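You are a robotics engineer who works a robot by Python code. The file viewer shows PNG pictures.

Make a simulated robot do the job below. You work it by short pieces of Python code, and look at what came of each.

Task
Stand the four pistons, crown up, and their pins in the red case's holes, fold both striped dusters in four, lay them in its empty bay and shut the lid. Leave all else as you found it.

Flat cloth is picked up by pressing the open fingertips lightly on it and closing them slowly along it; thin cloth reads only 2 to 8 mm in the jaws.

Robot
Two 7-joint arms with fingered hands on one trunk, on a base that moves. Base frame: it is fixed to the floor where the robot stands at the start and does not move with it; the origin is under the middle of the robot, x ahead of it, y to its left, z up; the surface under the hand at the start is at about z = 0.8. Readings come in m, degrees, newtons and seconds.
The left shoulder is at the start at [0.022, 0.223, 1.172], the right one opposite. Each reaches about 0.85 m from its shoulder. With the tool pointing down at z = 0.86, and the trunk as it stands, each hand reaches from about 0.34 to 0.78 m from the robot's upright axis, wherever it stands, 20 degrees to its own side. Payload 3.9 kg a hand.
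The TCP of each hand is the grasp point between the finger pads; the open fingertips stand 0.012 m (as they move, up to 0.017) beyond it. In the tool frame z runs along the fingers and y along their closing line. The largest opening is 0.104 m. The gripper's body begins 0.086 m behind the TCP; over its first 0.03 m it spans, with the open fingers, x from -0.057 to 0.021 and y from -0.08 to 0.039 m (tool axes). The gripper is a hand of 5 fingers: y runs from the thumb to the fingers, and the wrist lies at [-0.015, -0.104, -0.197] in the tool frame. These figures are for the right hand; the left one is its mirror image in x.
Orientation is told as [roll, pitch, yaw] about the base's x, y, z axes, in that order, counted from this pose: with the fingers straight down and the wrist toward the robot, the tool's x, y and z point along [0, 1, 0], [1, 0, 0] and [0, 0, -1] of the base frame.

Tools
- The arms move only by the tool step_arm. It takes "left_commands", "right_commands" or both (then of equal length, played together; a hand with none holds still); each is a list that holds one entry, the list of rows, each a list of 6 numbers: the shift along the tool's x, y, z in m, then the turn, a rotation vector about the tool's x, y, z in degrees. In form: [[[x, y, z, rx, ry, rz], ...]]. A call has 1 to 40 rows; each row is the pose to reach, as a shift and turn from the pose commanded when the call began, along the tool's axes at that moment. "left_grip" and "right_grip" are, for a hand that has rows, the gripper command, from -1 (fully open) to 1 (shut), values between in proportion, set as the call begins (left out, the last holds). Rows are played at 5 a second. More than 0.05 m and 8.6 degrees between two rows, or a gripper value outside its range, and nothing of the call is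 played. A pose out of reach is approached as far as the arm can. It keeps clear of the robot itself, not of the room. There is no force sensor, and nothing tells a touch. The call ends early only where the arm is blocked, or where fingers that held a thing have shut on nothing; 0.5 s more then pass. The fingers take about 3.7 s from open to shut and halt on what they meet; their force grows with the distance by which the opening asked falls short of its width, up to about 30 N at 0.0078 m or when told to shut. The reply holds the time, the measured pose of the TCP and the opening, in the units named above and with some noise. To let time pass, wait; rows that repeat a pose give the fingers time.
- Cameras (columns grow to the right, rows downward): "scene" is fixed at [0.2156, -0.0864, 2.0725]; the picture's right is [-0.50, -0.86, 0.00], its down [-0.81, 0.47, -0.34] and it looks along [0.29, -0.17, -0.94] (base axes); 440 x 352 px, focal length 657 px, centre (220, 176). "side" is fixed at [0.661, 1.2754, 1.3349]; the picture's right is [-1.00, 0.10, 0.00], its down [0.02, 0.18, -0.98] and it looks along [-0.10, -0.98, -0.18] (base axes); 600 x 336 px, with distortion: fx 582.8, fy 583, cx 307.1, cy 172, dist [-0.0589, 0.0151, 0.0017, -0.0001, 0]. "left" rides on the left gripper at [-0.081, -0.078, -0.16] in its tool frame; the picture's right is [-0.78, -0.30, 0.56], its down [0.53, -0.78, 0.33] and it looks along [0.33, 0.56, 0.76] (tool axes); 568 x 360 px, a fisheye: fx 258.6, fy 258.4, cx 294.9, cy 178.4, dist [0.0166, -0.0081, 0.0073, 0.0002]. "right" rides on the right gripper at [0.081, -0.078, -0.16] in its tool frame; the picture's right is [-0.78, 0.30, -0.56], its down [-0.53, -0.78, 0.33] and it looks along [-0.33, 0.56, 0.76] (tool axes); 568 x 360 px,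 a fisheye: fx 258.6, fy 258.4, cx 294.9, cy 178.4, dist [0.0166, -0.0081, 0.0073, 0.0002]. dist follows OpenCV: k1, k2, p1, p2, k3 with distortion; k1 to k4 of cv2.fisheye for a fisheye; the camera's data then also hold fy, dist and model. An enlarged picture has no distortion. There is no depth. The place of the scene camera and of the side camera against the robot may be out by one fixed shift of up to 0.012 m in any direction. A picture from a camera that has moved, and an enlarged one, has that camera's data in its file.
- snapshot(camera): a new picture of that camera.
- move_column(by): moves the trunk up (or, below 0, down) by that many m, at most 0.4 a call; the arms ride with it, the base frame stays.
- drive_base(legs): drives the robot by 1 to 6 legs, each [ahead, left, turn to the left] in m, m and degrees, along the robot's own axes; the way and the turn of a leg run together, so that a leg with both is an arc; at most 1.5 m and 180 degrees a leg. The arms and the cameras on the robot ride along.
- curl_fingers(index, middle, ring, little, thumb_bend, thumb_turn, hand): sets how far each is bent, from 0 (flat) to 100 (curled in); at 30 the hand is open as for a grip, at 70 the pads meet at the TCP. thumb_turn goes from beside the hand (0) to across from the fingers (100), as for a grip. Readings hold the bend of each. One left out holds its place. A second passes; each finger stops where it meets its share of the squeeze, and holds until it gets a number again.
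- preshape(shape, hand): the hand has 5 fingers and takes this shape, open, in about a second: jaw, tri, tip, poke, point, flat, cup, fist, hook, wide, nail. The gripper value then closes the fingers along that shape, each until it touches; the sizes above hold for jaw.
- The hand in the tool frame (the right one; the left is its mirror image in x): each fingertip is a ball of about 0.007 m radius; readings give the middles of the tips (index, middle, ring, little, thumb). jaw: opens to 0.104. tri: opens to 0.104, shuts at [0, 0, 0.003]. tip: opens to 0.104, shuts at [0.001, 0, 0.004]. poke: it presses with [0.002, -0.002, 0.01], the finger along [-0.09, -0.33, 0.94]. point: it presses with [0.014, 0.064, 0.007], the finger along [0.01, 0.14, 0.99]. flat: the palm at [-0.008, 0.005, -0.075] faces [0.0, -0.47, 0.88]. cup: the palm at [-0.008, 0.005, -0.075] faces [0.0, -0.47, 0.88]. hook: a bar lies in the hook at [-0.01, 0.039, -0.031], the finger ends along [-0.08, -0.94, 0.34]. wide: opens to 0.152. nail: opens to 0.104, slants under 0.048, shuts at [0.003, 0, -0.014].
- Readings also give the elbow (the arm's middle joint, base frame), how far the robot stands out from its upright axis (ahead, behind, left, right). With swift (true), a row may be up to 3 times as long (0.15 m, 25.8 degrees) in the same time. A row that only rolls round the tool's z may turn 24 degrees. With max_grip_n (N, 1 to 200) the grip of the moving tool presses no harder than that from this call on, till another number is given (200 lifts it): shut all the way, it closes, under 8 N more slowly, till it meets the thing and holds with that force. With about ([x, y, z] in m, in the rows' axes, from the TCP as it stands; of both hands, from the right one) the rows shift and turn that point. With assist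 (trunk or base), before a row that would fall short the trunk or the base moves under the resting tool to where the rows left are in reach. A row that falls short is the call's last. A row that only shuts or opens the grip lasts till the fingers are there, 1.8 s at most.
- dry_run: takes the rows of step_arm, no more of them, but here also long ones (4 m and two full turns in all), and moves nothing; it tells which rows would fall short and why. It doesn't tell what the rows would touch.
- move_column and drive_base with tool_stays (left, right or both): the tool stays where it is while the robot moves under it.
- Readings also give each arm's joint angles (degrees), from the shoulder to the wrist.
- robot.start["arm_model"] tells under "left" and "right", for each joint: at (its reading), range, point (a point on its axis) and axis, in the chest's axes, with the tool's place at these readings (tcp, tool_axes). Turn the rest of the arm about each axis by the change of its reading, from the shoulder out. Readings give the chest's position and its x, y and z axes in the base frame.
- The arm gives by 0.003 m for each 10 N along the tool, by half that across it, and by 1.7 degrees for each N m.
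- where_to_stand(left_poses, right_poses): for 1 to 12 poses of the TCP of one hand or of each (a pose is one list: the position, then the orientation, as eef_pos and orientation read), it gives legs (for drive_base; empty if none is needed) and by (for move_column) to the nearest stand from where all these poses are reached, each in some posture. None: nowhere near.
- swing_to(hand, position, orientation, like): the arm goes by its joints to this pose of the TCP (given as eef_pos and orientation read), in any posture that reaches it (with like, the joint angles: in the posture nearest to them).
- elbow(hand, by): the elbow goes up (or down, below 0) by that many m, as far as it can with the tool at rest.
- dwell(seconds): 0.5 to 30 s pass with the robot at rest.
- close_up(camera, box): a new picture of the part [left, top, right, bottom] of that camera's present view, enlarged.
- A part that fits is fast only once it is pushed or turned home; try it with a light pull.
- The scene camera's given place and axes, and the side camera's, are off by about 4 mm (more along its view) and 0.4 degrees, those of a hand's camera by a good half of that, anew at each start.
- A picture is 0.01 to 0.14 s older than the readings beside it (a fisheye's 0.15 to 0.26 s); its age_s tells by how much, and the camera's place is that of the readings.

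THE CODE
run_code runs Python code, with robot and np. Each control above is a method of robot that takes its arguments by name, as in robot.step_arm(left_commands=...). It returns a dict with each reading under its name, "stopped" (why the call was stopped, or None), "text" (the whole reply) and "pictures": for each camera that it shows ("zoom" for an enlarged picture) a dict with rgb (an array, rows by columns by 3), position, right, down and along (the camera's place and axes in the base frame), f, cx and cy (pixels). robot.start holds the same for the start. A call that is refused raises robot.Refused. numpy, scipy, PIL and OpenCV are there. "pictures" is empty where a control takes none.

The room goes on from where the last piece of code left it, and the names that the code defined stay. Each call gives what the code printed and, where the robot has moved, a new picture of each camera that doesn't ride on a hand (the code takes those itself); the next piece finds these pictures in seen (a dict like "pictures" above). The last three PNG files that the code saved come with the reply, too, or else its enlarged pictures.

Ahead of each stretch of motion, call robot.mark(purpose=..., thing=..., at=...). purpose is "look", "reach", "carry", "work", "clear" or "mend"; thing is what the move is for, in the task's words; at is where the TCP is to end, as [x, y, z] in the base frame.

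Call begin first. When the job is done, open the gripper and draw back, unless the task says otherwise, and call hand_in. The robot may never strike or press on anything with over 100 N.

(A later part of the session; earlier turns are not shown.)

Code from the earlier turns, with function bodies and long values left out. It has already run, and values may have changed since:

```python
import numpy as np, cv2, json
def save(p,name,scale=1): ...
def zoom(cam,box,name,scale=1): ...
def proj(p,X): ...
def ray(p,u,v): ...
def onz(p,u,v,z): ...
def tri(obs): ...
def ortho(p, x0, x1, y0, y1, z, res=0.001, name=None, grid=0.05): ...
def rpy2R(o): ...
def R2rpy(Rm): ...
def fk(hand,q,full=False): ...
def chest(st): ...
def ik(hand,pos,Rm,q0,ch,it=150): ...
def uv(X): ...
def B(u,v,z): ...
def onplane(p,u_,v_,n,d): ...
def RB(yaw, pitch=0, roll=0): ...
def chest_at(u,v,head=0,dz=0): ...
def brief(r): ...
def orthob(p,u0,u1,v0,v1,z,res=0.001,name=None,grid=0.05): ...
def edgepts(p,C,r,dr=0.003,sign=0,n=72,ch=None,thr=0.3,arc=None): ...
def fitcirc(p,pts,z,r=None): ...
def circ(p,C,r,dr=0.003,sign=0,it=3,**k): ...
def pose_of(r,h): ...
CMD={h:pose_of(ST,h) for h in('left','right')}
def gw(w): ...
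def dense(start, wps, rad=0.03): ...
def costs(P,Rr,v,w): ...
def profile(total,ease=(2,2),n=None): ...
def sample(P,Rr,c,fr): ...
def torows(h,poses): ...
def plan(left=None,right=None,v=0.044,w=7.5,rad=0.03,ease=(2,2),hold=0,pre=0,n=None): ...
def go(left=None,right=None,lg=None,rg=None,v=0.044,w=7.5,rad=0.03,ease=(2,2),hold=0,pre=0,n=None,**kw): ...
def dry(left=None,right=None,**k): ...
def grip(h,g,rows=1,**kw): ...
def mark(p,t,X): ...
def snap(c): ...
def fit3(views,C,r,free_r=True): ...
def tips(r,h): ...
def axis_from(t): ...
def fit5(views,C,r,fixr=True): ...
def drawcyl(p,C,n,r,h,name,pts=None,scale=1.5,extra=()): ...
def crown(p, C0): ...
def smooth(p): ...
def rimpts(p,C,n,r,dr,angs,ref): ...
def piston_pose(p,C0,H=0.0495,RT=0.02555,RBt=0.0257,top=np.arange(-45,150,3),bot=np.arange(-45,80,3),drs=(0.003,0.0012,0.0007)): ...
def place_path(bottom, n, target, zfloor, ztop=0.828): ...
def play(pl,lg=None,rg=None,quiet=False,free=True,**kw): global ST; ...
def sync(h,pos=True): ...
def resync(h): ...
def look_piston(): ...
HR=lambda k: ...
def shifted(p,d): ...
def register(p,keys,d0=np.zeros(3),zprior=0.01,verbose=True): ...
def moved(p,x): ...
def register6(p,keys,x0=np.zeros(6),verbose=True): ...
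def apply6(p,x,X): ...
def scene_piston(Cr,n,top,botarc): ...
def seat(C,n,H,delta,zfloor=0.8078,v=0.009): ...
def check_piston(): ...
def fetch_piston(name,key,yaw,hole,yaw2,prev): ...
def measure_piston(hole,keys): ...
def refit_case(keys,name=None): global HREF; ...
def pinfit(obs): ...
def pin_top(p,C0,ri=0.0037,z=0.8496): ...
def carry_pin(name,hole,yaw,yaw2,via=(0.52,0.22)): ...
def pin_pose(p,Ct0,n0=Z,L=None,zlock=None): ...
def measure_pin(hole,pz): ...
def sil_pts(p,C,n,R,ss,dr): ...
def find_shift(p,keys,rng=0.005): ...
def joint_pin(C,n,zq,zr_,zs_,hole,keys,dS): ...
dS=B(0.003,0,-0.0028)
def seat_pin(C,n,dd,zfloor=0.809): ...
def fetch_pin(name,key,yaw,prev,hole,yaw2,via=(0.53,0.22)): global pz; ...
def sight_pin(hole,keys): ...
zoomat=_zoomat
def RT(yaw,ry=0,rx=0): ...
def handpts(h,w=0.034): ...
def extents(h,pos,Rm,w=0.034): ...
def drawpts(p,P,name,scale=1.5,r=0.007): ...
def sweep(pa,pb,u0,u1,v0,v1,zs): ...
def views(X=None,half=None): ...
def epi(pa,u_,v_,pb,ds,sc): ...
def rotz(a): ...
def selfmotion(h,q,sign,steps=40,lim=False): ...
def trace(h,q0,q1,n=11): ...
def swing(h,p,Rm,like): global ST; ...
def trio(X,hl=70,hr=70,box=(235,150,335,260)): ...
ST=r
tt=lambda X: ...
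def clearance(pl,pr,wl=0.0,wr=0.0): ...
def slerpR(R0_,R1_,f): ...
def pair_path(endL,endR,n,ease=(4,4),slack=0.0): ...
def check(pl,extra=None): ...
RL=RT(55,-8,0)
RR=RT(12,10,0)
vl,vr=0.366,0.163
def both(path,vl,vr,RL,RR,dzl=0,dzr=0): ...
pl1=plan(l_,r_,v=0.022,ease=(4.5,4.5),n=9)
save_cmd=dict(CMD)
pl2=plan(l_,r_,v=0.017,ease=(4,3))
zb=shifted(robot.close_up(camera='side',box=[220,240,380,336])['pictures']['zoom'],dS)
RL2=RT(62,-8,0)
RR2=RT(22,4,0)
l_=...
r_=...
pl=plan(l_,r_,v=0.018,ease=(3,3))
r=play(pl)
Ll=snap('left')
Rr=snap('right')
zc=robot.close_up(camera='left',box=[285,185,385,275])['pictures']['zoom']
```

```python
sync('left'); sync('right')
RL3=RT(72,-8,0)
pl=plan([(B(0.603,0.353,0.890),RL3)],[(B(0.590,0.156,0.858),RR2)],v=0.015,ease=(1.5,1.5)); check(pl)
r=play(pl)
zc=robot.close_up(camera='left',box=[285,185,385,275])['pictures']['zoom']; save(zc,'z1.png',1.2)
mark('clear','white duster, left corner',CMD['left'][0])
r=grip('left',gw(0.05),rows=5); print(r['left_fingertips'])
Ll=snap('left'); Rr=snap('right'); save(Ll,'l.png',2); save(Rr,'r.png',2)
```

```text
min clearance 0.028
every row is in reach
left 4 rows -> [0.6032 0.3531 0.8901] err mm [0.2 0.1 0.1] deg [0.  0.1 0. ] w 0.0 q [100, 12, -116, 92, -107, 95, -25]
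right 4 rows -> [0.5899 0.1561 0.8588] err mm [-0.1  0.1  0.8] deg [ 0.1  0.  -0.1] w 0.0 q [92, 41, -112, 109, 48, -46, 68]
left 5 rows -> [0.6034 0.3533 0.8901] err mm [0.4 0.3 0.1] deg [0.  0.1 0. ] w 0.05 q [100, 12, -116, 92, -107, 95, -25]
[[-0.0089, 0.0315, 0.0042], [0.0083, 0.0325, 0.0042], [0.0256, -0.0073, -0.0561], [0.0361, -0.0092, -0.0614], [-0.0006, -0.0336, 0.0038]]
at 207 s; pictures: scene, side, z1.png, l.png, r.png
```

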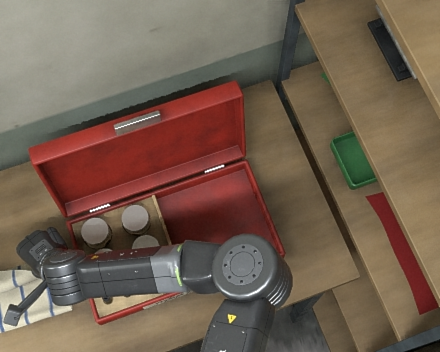

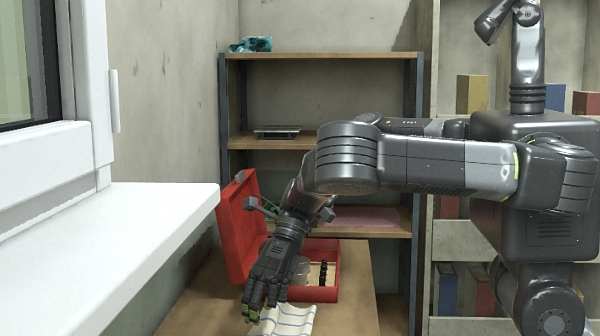

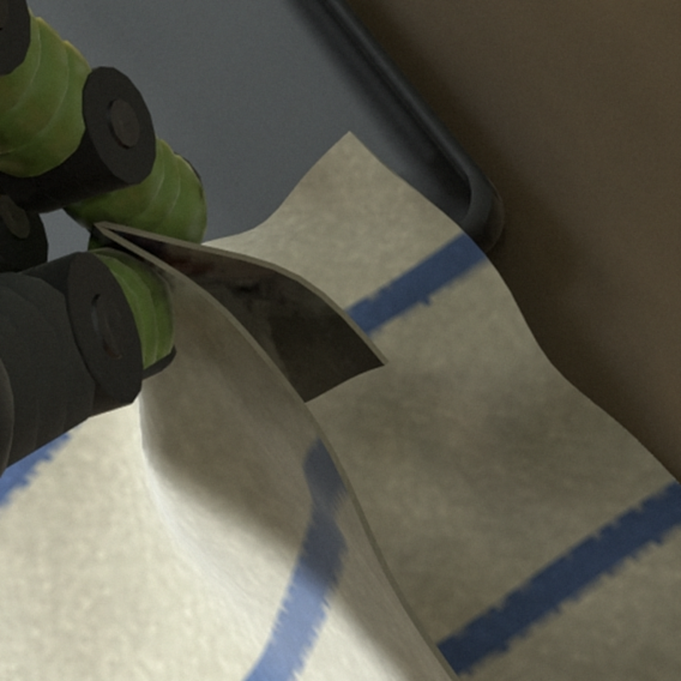

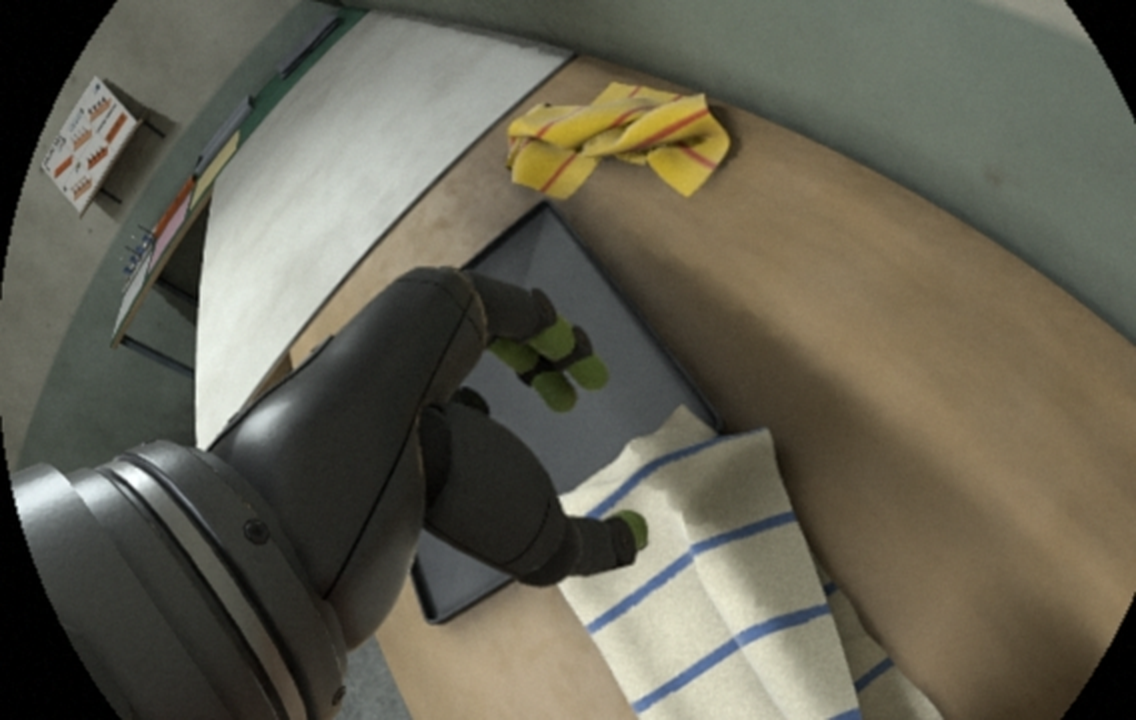

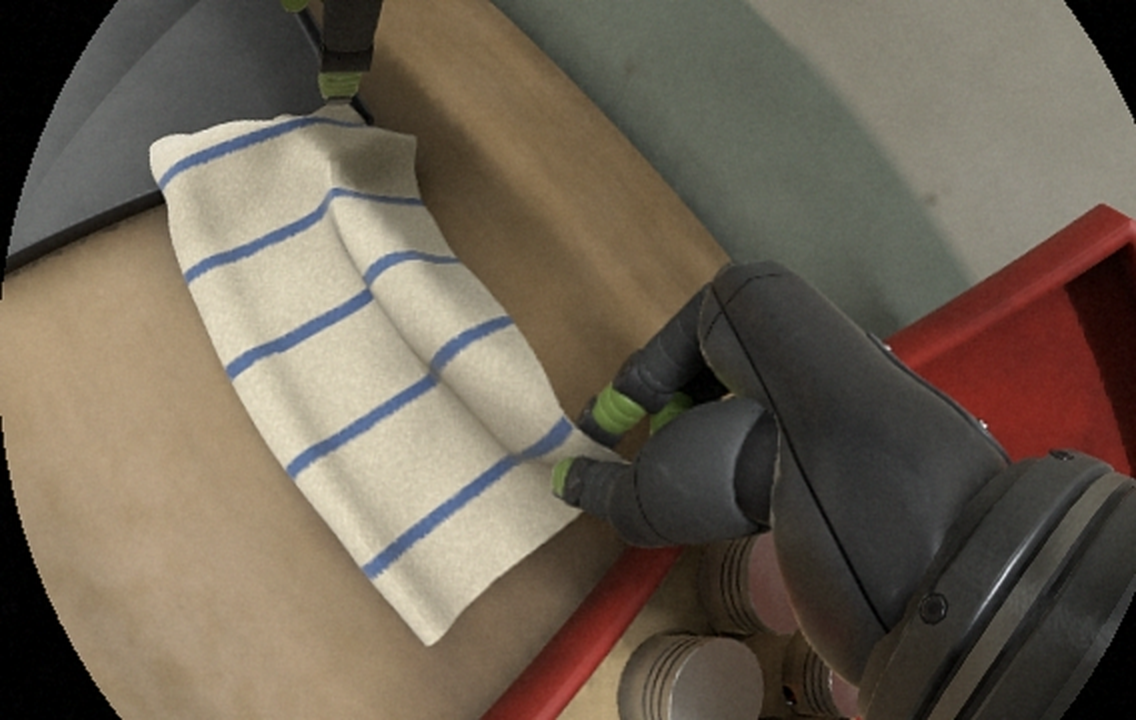

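```python
zl_=zoomat('left',B(0.61,0.33,0.815),75,'z2.png',1.6)
orthob(Ll,0.46,0.70,0.10,0.44,0.812,0.0004,'z1.png',0.02)
zb=shifted(robot.close_up(camera='side',box=[220,280,340,336])['pictures']['zoom'],dS); save(zb,'z3.png',1.8)
```

```text
at 207 s; pictures: z2.png, z1.png, z3.png
```

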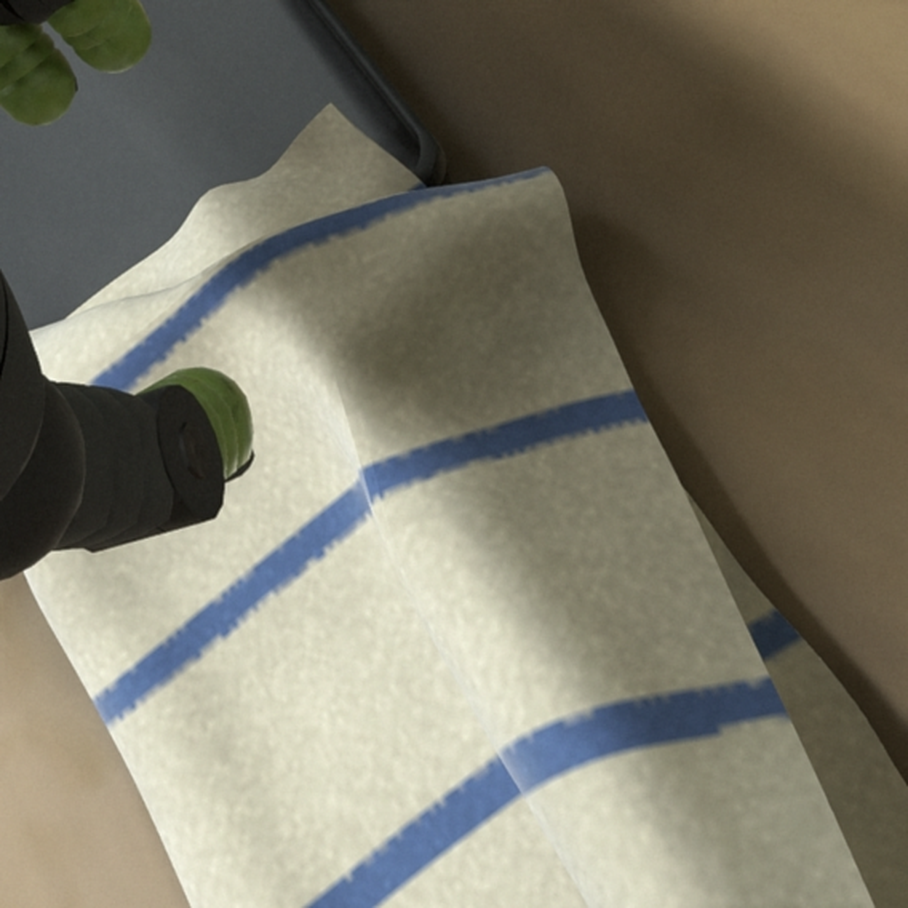

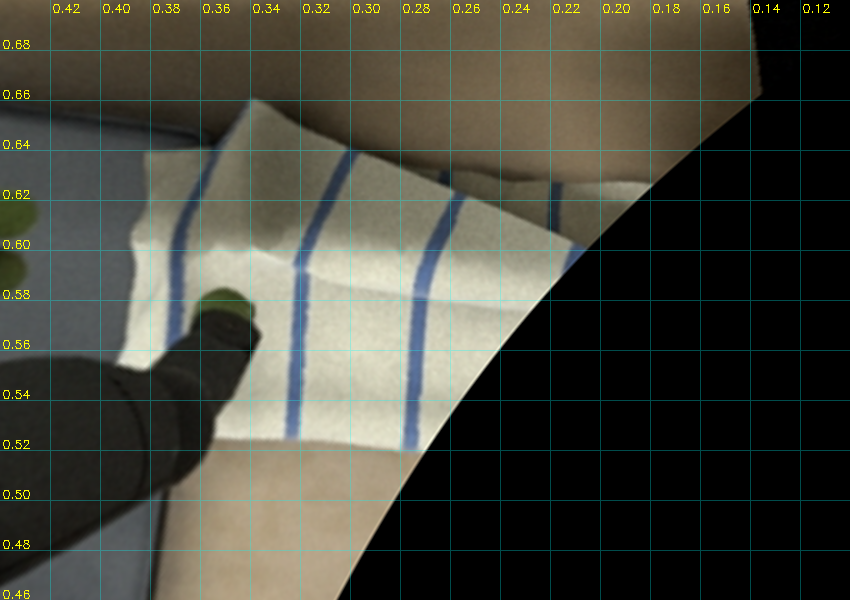

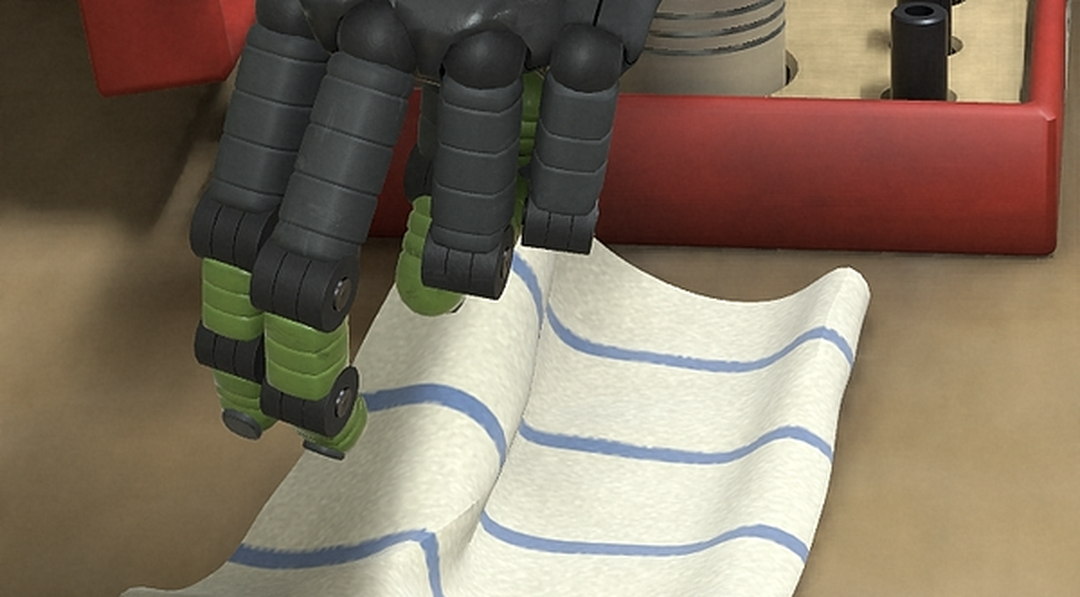

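```python
for n,obs in dict(s2=[(zl_,640/1.6,405/1.6),(zb,235/1.8,553/1.8)],s3=[(zl_,782/1.6,697/1.6),(zb,365/1.8,402/1.8)],s1=[(zl_,548/1.6,170/1.6),(zb,125/1.8,590/1.8)],ridge2=[(zl_,368/1.6,485/1.6),(zb,428/1.8,537/1.8)],ridge3=[(zl_,515/1.6,775/1.6),(zb,503/1.8,460/1.8)]).items():
    X,e=tri(obs); print(n,uv(X).round(4),np.round(e,4))
for n,obs in dict(s1=[(Ll,768/2,430/2),(Rr,415/2,137/2)],s2=[(Ll,795/2,517/2),(Rr,422/2,202/2)],s3=[(Ll,829/2,609/2),(Rr,458/2,261/2)],s4=[(Ll,860/2,713/2),(Rr,512/2,321/2)]).items():
    X,e=tri(obs); print(n,uv(X).round(4),np.round(e,4))
for yaw,p in[(0,35),(0,45),(-15,40),(15,40)]:
    Rs=RT(yaw,0,p); tipoff=Rs@np.array([0,0.037,0.004]); out=[]
    for X in(B(0.60,0.26,0.82),B(0.625,0.40,0.83)):
        q,e,el=ik('left',X-tipoff,Rs,[85,20,-100,80,-115,80,-110],chest(ST)); out.append((round(e,4),q.round(0).tolist(),round(clearance((X-tipoff,Rs),CMD['right'],0.06),3)))
    print(yaw,p,out)
```

```text
s2 [0.6408 0.2992 0.8091] [0.001 0.001]
s3 [0.6212 0.2554 0.8247] [0.0023 0.0023]
s1 [0.6591 0.3372 0.8187] [0. 0.]
ridge2 [0.5959 0.3176 0.8231] [0.001 0.001]
ridge3 [0.5845 0.2714 0.8197] [0.0012 0.0012]
s1 [0.6606 0.3342 0.818 ] [0.0024 0.0024]
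s2 [0.6404 0.2965 0.8124] [0.0016 0.0016]
s3 [0.624  0.2536 0.8275] [0.0022 0.0022]
s4 [0.6082 0.2137 0.8523] [0.0033 0.0033]
0 35 [(0.0, [82.0, 12.0, -93.0, 73.0, -100.0, 81.0, -118.0], 0.024), (0.0001, [84.0, 30.0, -94.0, 78.0, -97.0, 79.0, -131.0], 0.143)]
0 45 [(0.0, [81.0, 7.0, -92.0, 59.0, -92.0, 87.0, -128.0], 0.044), (0.0001, [83.0, 23.0, -93.0, 63.0, -90.0, 87.0, -140.0], 0.147)]
-15 40 [(0.0, [82.0, 8.0, -94.0, 65.0, -95.0, 83.0, -138.0], 0.02), (0.0, [84.0, 25.0, -94.0, 70.0, -93.0, 83.0, -150.0], 0.138)]
15 40 [(0.0, [81.0, 11.0, -91.0, 69.0, -97.0, 84.0, -107.0], 0.051), (0.0002, [83.0, 28.0, -92.0, 73.0, -94.0, 83.0, -120.0], 0.156)]
at 207 s; pictures: none, as the robot has not moved
```

```python
print(brief(ST) if 'brief' in globals() else None)
pl_=snap('left'); pr_=snap('right'); ps_=snap('side')
save(pl_,'l.png',2); save(pr_,'r.png',2); save(ps_,'s.png',2)
```

```text
left uvz [0.6034 0.3533 0.8901] rpy(bench) [-7.9  0.  72. ] w 0.05 q [100.3, 11.8, -116.4, 91.6, -106.6, 94.6, -24.8] elb [0.44 0.53 1.21]
right uvz [0.5899 0.1559 0.8586] rpy(bench) [ 4.1  0.  21.9] w 0.0 q [92.3, 41.0, -111.8, 108.7, 48.1, -45.5, 68.1] elb [ 0.38 -0.17  1.16]
t 207.3 stopped None base [0.1373, 0.2413, -8.7] chest [0.1225, 0.2399, 1.1731]
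None
at 207 s; pictures: l.png, r.png, s.png
```

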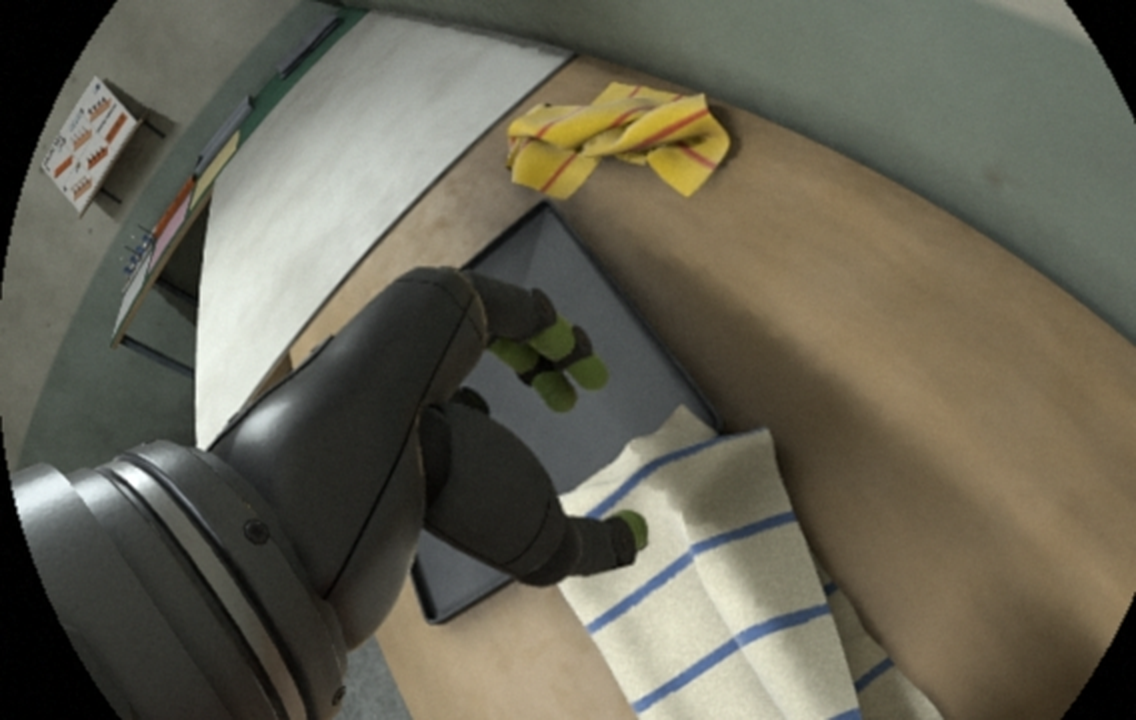

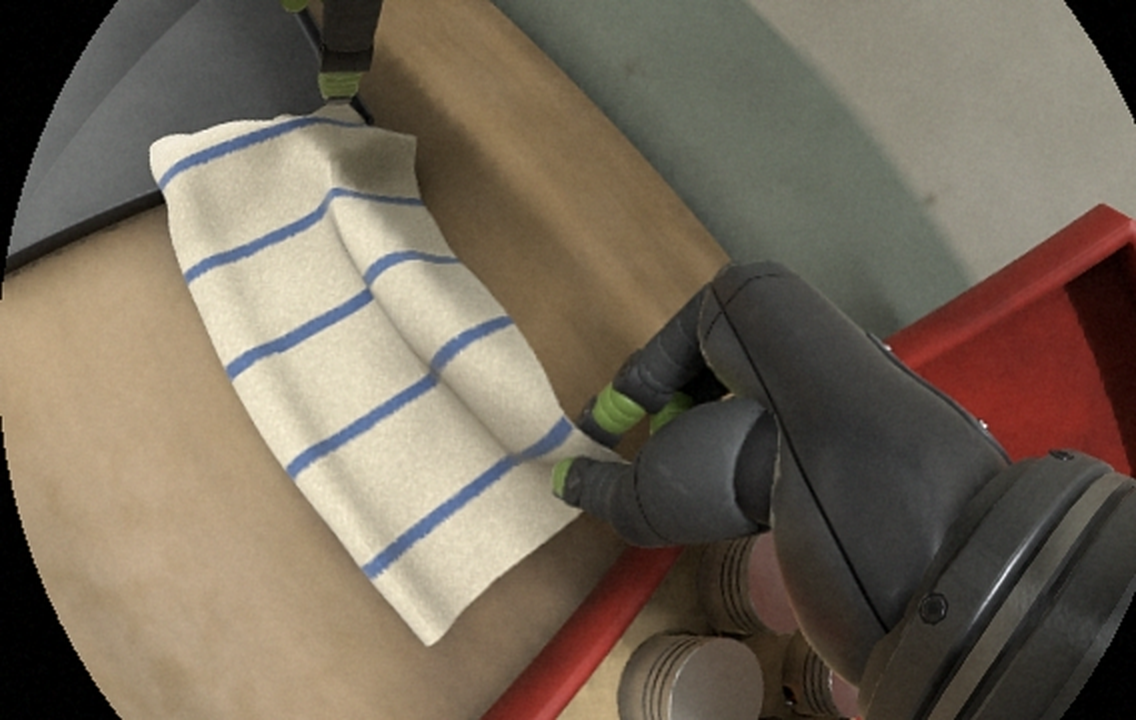

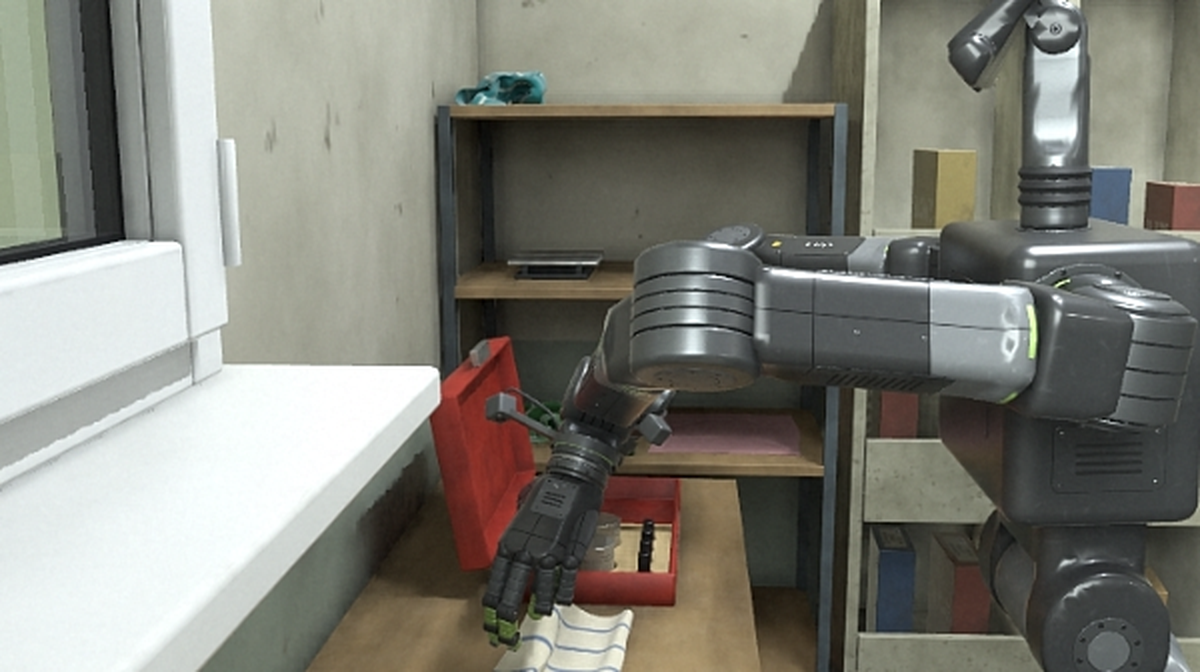

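```python
z1=zoomat('left',B(0.63,0.32,0.82),70,'zl.png',1.5)
z2=zoomat('right',B(0.63,0.32,0.82),60,'zr.png',1.5)
```

```text
at 207 s; pictures: zl.png, zr.png
```

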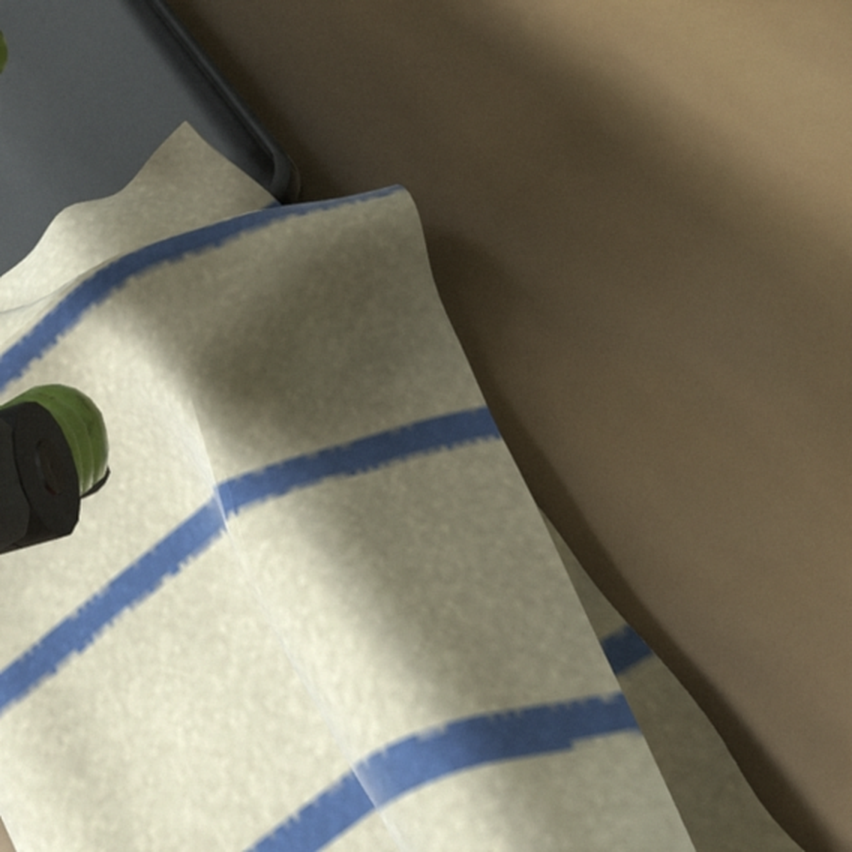

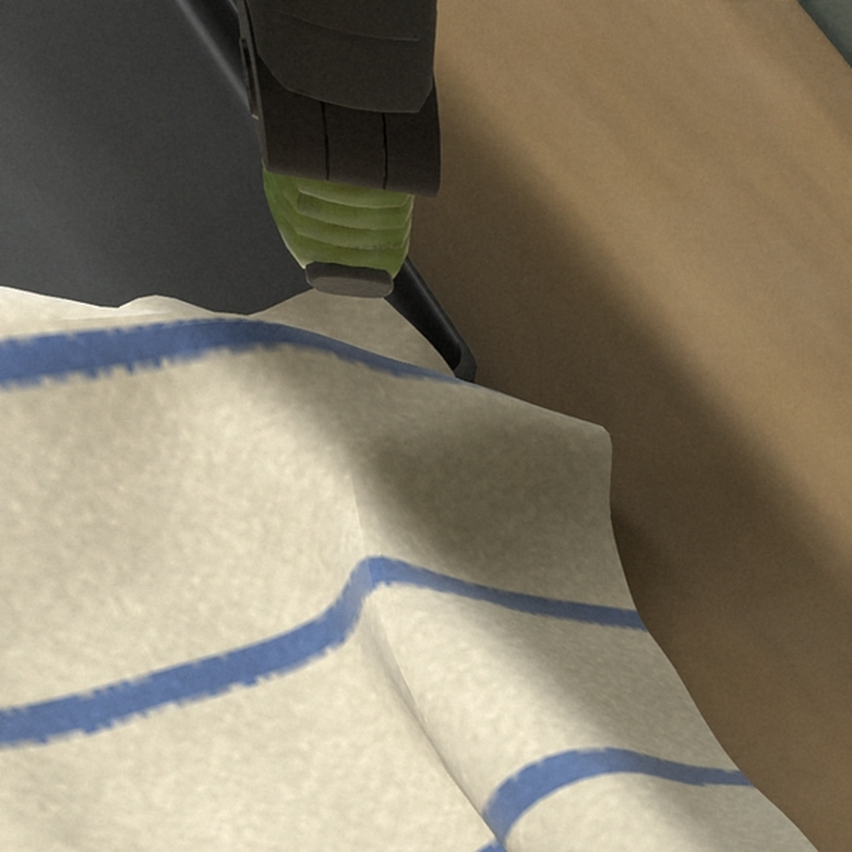

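```python
pr2=shifted(pr_,B(0.003,0.002,0)) 
orthob(pr2,0.45,0.72,0.08,0.44,0.812,0.0005,'or.png',0.05)
orthob(pl_,0.45,0.72,0.08,0.44,0.812,0.0005,'ol.png',0.05)
print({k:v for k,v in ST.items() if 'tip' in k or 'finger' in k or 'bend' in k})
```

```text
{'left_bend': [50.0, 51.0, 95.0, 96.0, 51.0, 100.0], 'left_fingertips': [[-0.0089, 0.0315, 0.0042], [0.0083, 0.0325, 0.0042], [0.0256, -0.0073, -0.0561], [0.0361, -0.0092, -0.0614], [-0.0006, -0.0336, 0.0038]], 'right_bend': [68.0, 100.0, 100.0, 100.0, 70.0, 100.0], 'right_fingertips': [[0.0018, 0.004, 0.0044], [-0.0086, -0.0029, -0.0595], [-0.0255, -0.0036, -0.0654], [-0.0368, -0.0064, -0.0701], [-0.0005, -0.0087, 0.0039]]}
at 207 s; pictures: or.png, ol.png
```

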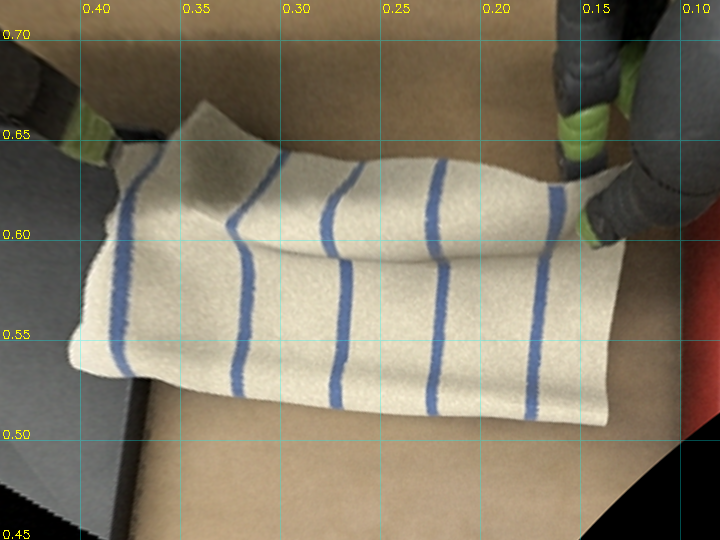

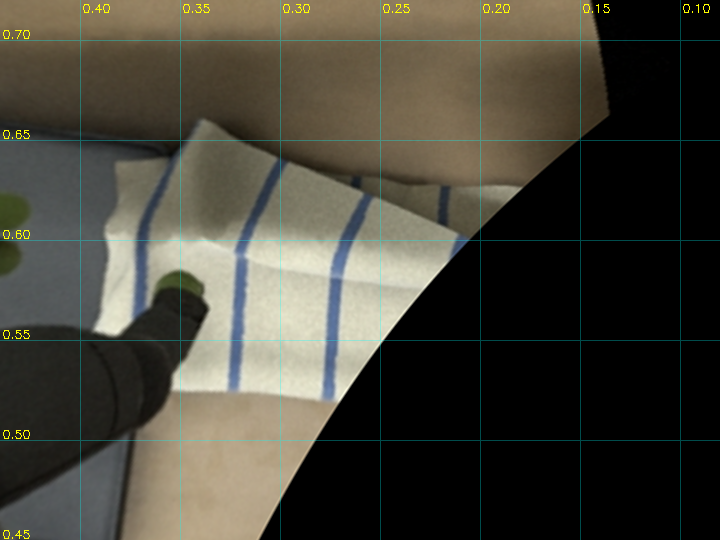

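```python
Rs=RT(15,0,40)
off=Rs@np.array([0,0.022,0.004])
def tipL(u,v,z): return B(u,v,z)-off
wps=[(tipL(0.655,0.27,0.862),RT(25,0,30),0.03),(tipL(0.65,0.238,0.822),Rs,0.015),(tipL(0.603,0.238,0.818),Rs,0.01),(tipL(0.606,0.262,0.818),Rs)]
pl=plan(left=wps,v=0.03,w=7.5,ease=(2,3))
print(len(pl['left'])); check(pl)
for p,R in pl['left'][::2]: print(uv(p+R@np.array([0,0.022,0.004])).round(3), extents('left',p,R,0.03)[0][2])
```

```text
15
min clearance 0.032
every row is in reach
[0.612 0.371 0.885] 0.877
[0.623 0.35  0.881] 0.873
[0.635 0.326 0.876] 0.868
[0.646 0.301 0.87 ] 0.863
[0.653 0.278 0.862] 0.855
[0.649 0.243 0.827] 0.82
[0.604 0.243 0.818] 0.811
[0.606 0.262 0.818] 0.811
at 207 s; pictures: scene, side
```

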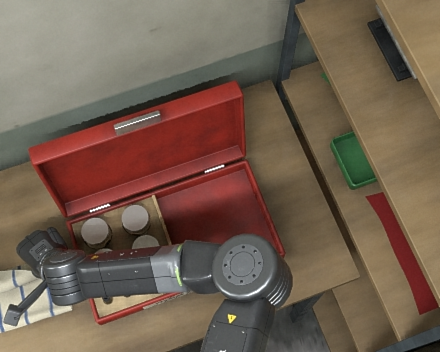

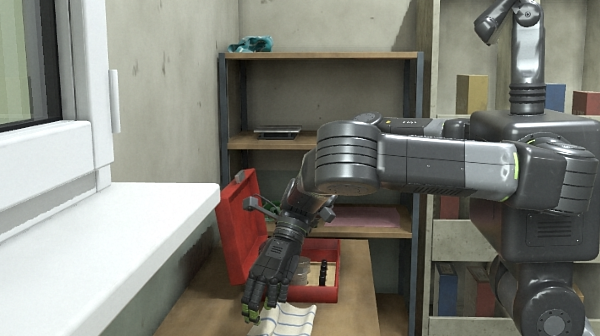

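```python
off=Rs@np.array([0,0.037,0.004])
wps=[(tipL(0.658,0.27,0.858),RT(25,0,30),0.03),(tipL(0.655,0.238,0.820),Rs,0.015),(tipL(0.604,0.238,0.817),Rs,0.01),(tipL(0.606,0.258,0.817),Rs)]
pl=plan(left=wps,v=0.028,w=7.5,ease=(2,3))
print(len(pl['left']), min(clearance(a,CMD['right'],0.06,0) for a in pl['left']))
for p,R in pl['left'][::2]: print(uv(p+R@np.array([0,0.037,0.004])).round(3),uv(p+R@np.array([0,-0.037,0.004])).round(3))
mark('mend','white duster: free the tucked corner',pl['left'][-1][0])
play(pl,lg=gw(0.06),free=False)
pl_=snap('left'); pr_=snap('right'); save(pl_,'l.png',2); save(pr_,'r.png',2)
```

```text
15 0.031588555070955586
[0.617 0.385 0.885] [0.592 0.315 0.886]
[0.629 0.362 0.88 ] [0.592 0.298 0.889]
[0.641 0.335 0.875] [0.594 0.281 0.893]
[0.651 0.307 0.869] [0.597 0.265 0.896]
[0.657 0.28  0.859] [0.599 0.253 0.896]
[0.653 0.241 0.824] [0.598 0.226 0.871]
[0.607 0.241 0.817] [0.552 0.226 0.865]
[0.606 0.258 0.817] [0.551 0.243 0.865]
left 15 rows -> [0.5814 0.2515 0.8434] err mm [ 0.3  0.2 -0.4] deg [-0.1  0.1 -0.1] w 0.0597 q [87, 9, -103, 66, -86, 76, -109]
at 211 s; pictures: scene, side, l.png, r.png
```

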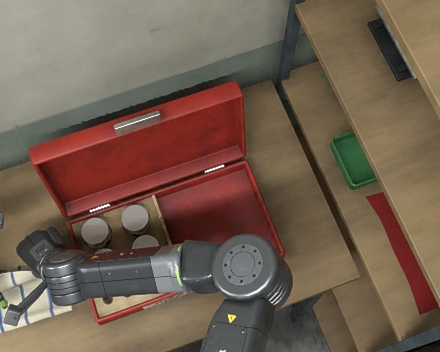

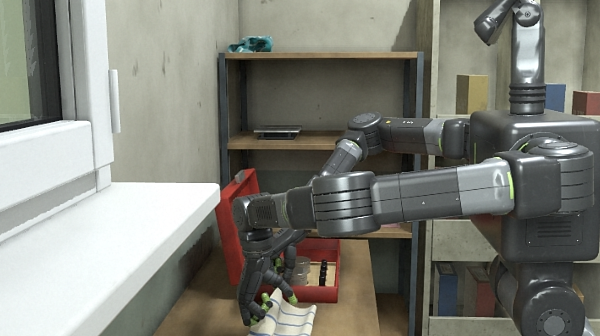

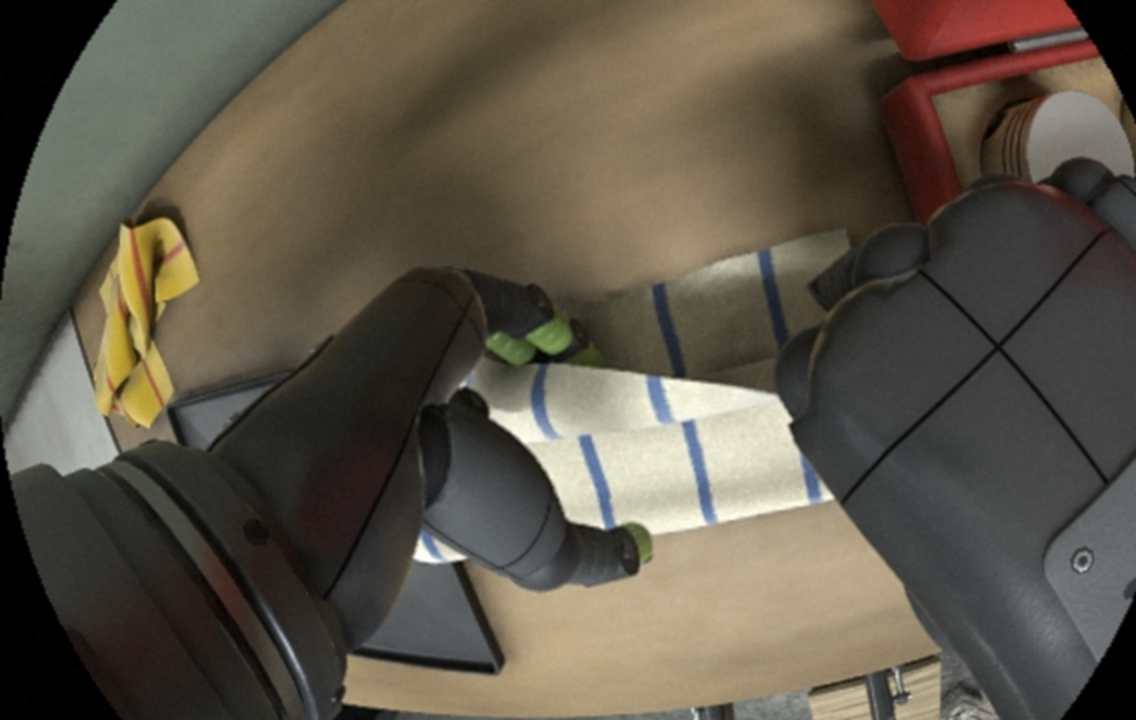

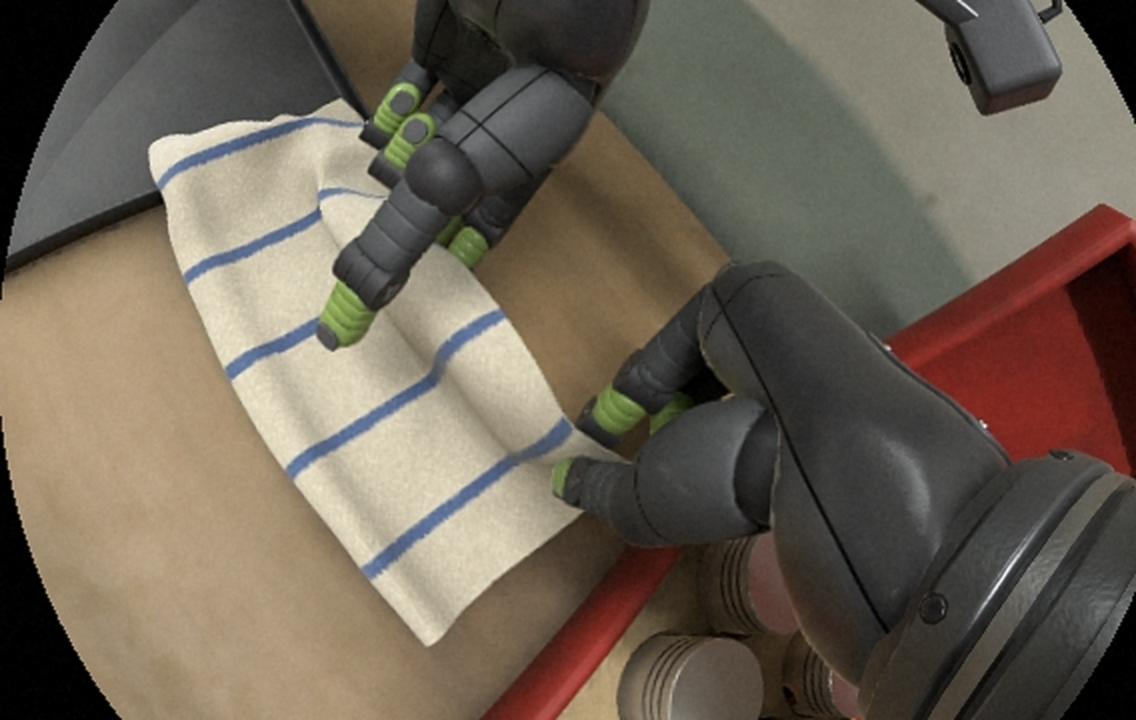

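```python
z1=zoomat('left',B(0.61,0.26,0.825),45,'zl.png',1.5)
z2=zoomat('right',B(0.61,0.27,0.825),55,'zr.png',1.5)
z3=zoomat('side',B(0.60,0.25,0.83),45,'zs.png',1.5)
```

```text
at 211 s; pictures: zl.png, zr.png, zs.png
```

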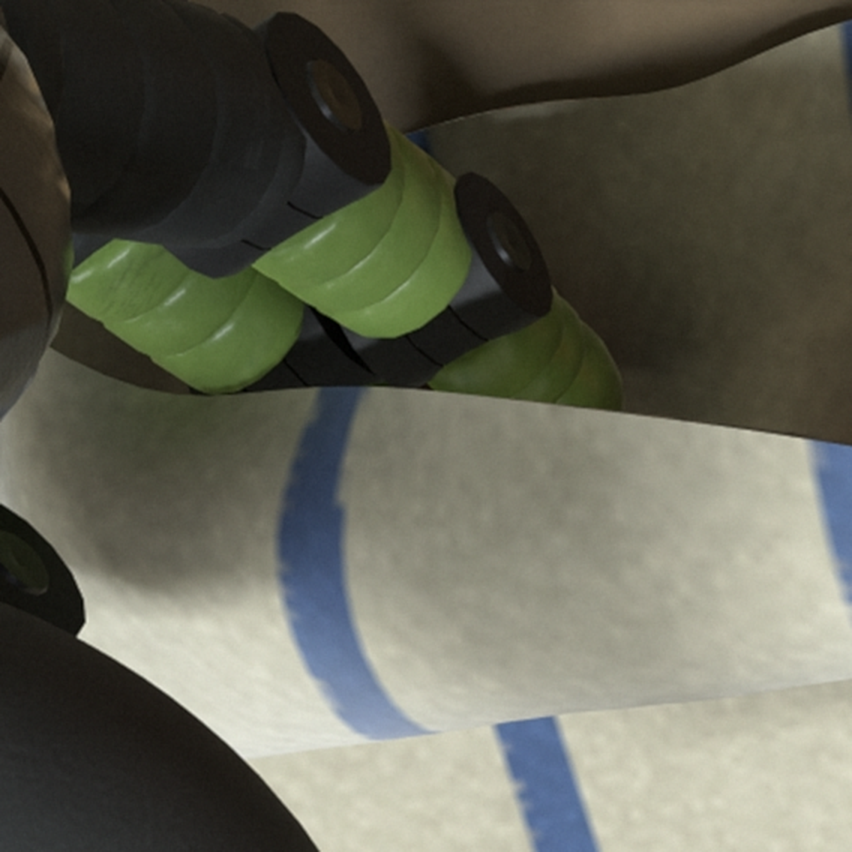

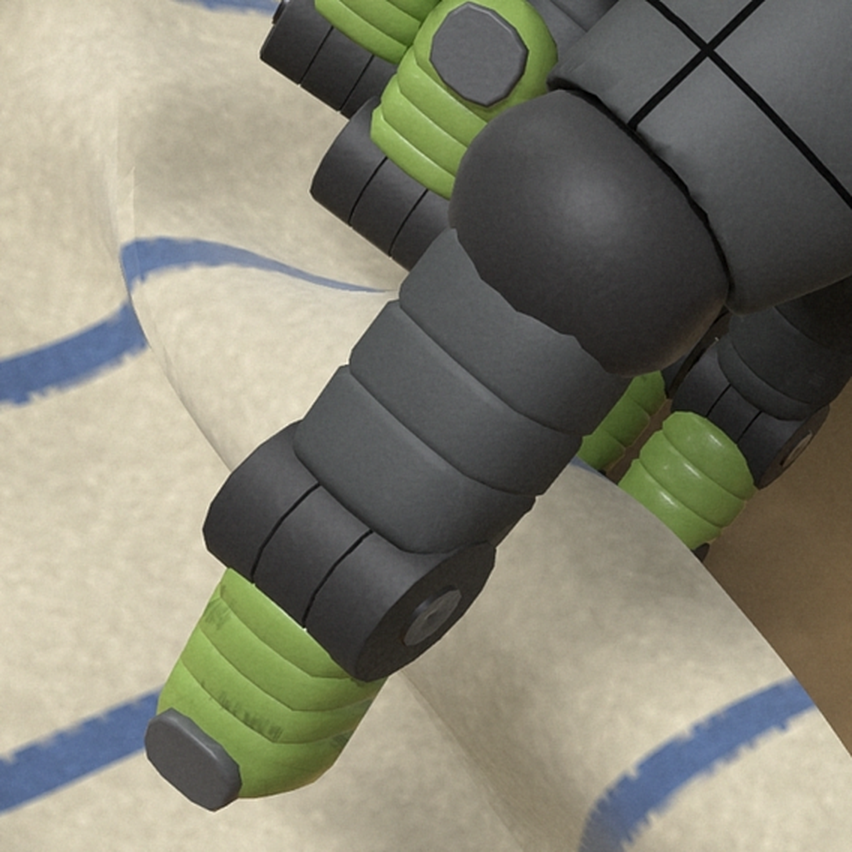

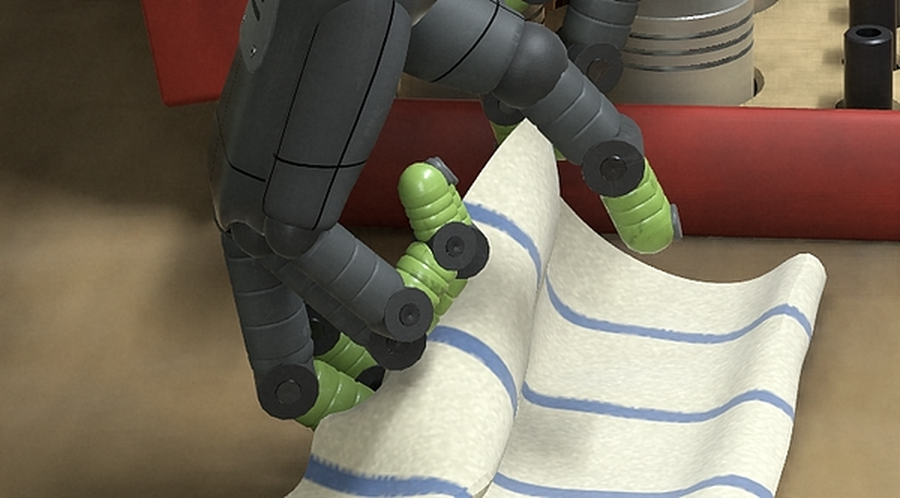

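```python
wps=[(tipL(0.605,0.29,0.820),Rs,0.02),(tipL(0.610,0.32,0.829),Rs,0.02),(tipL(0.616,0.342,0.842),Rs)]
mark('mend','white duster: free the tucked corner',wps[-1][0])
go(left=wps,v=0.016,ease=(2,2),free=False)
pl_=snap('left'); pr_=snap('right'); save(pl_,'l.png',2); 
z2=zoomat('right',B(0.61,0.33,0.83),65,'zr.png',1.5)
z3=zoomat('side',B(0.60,0.3,0.85),50,'zs.png',1.5)
```

```text
left 8 rows -> [0.5913 0.3359 0.8685] err mm [ 0.2  0.6 -0.3] deg [-0.1  0.2 -0.1] w 0.0597 q [90, 21, -102, 73, -86, 78, -114]
at 213 s; pictures: scene, side, l.png, zr.png, zs.png
```

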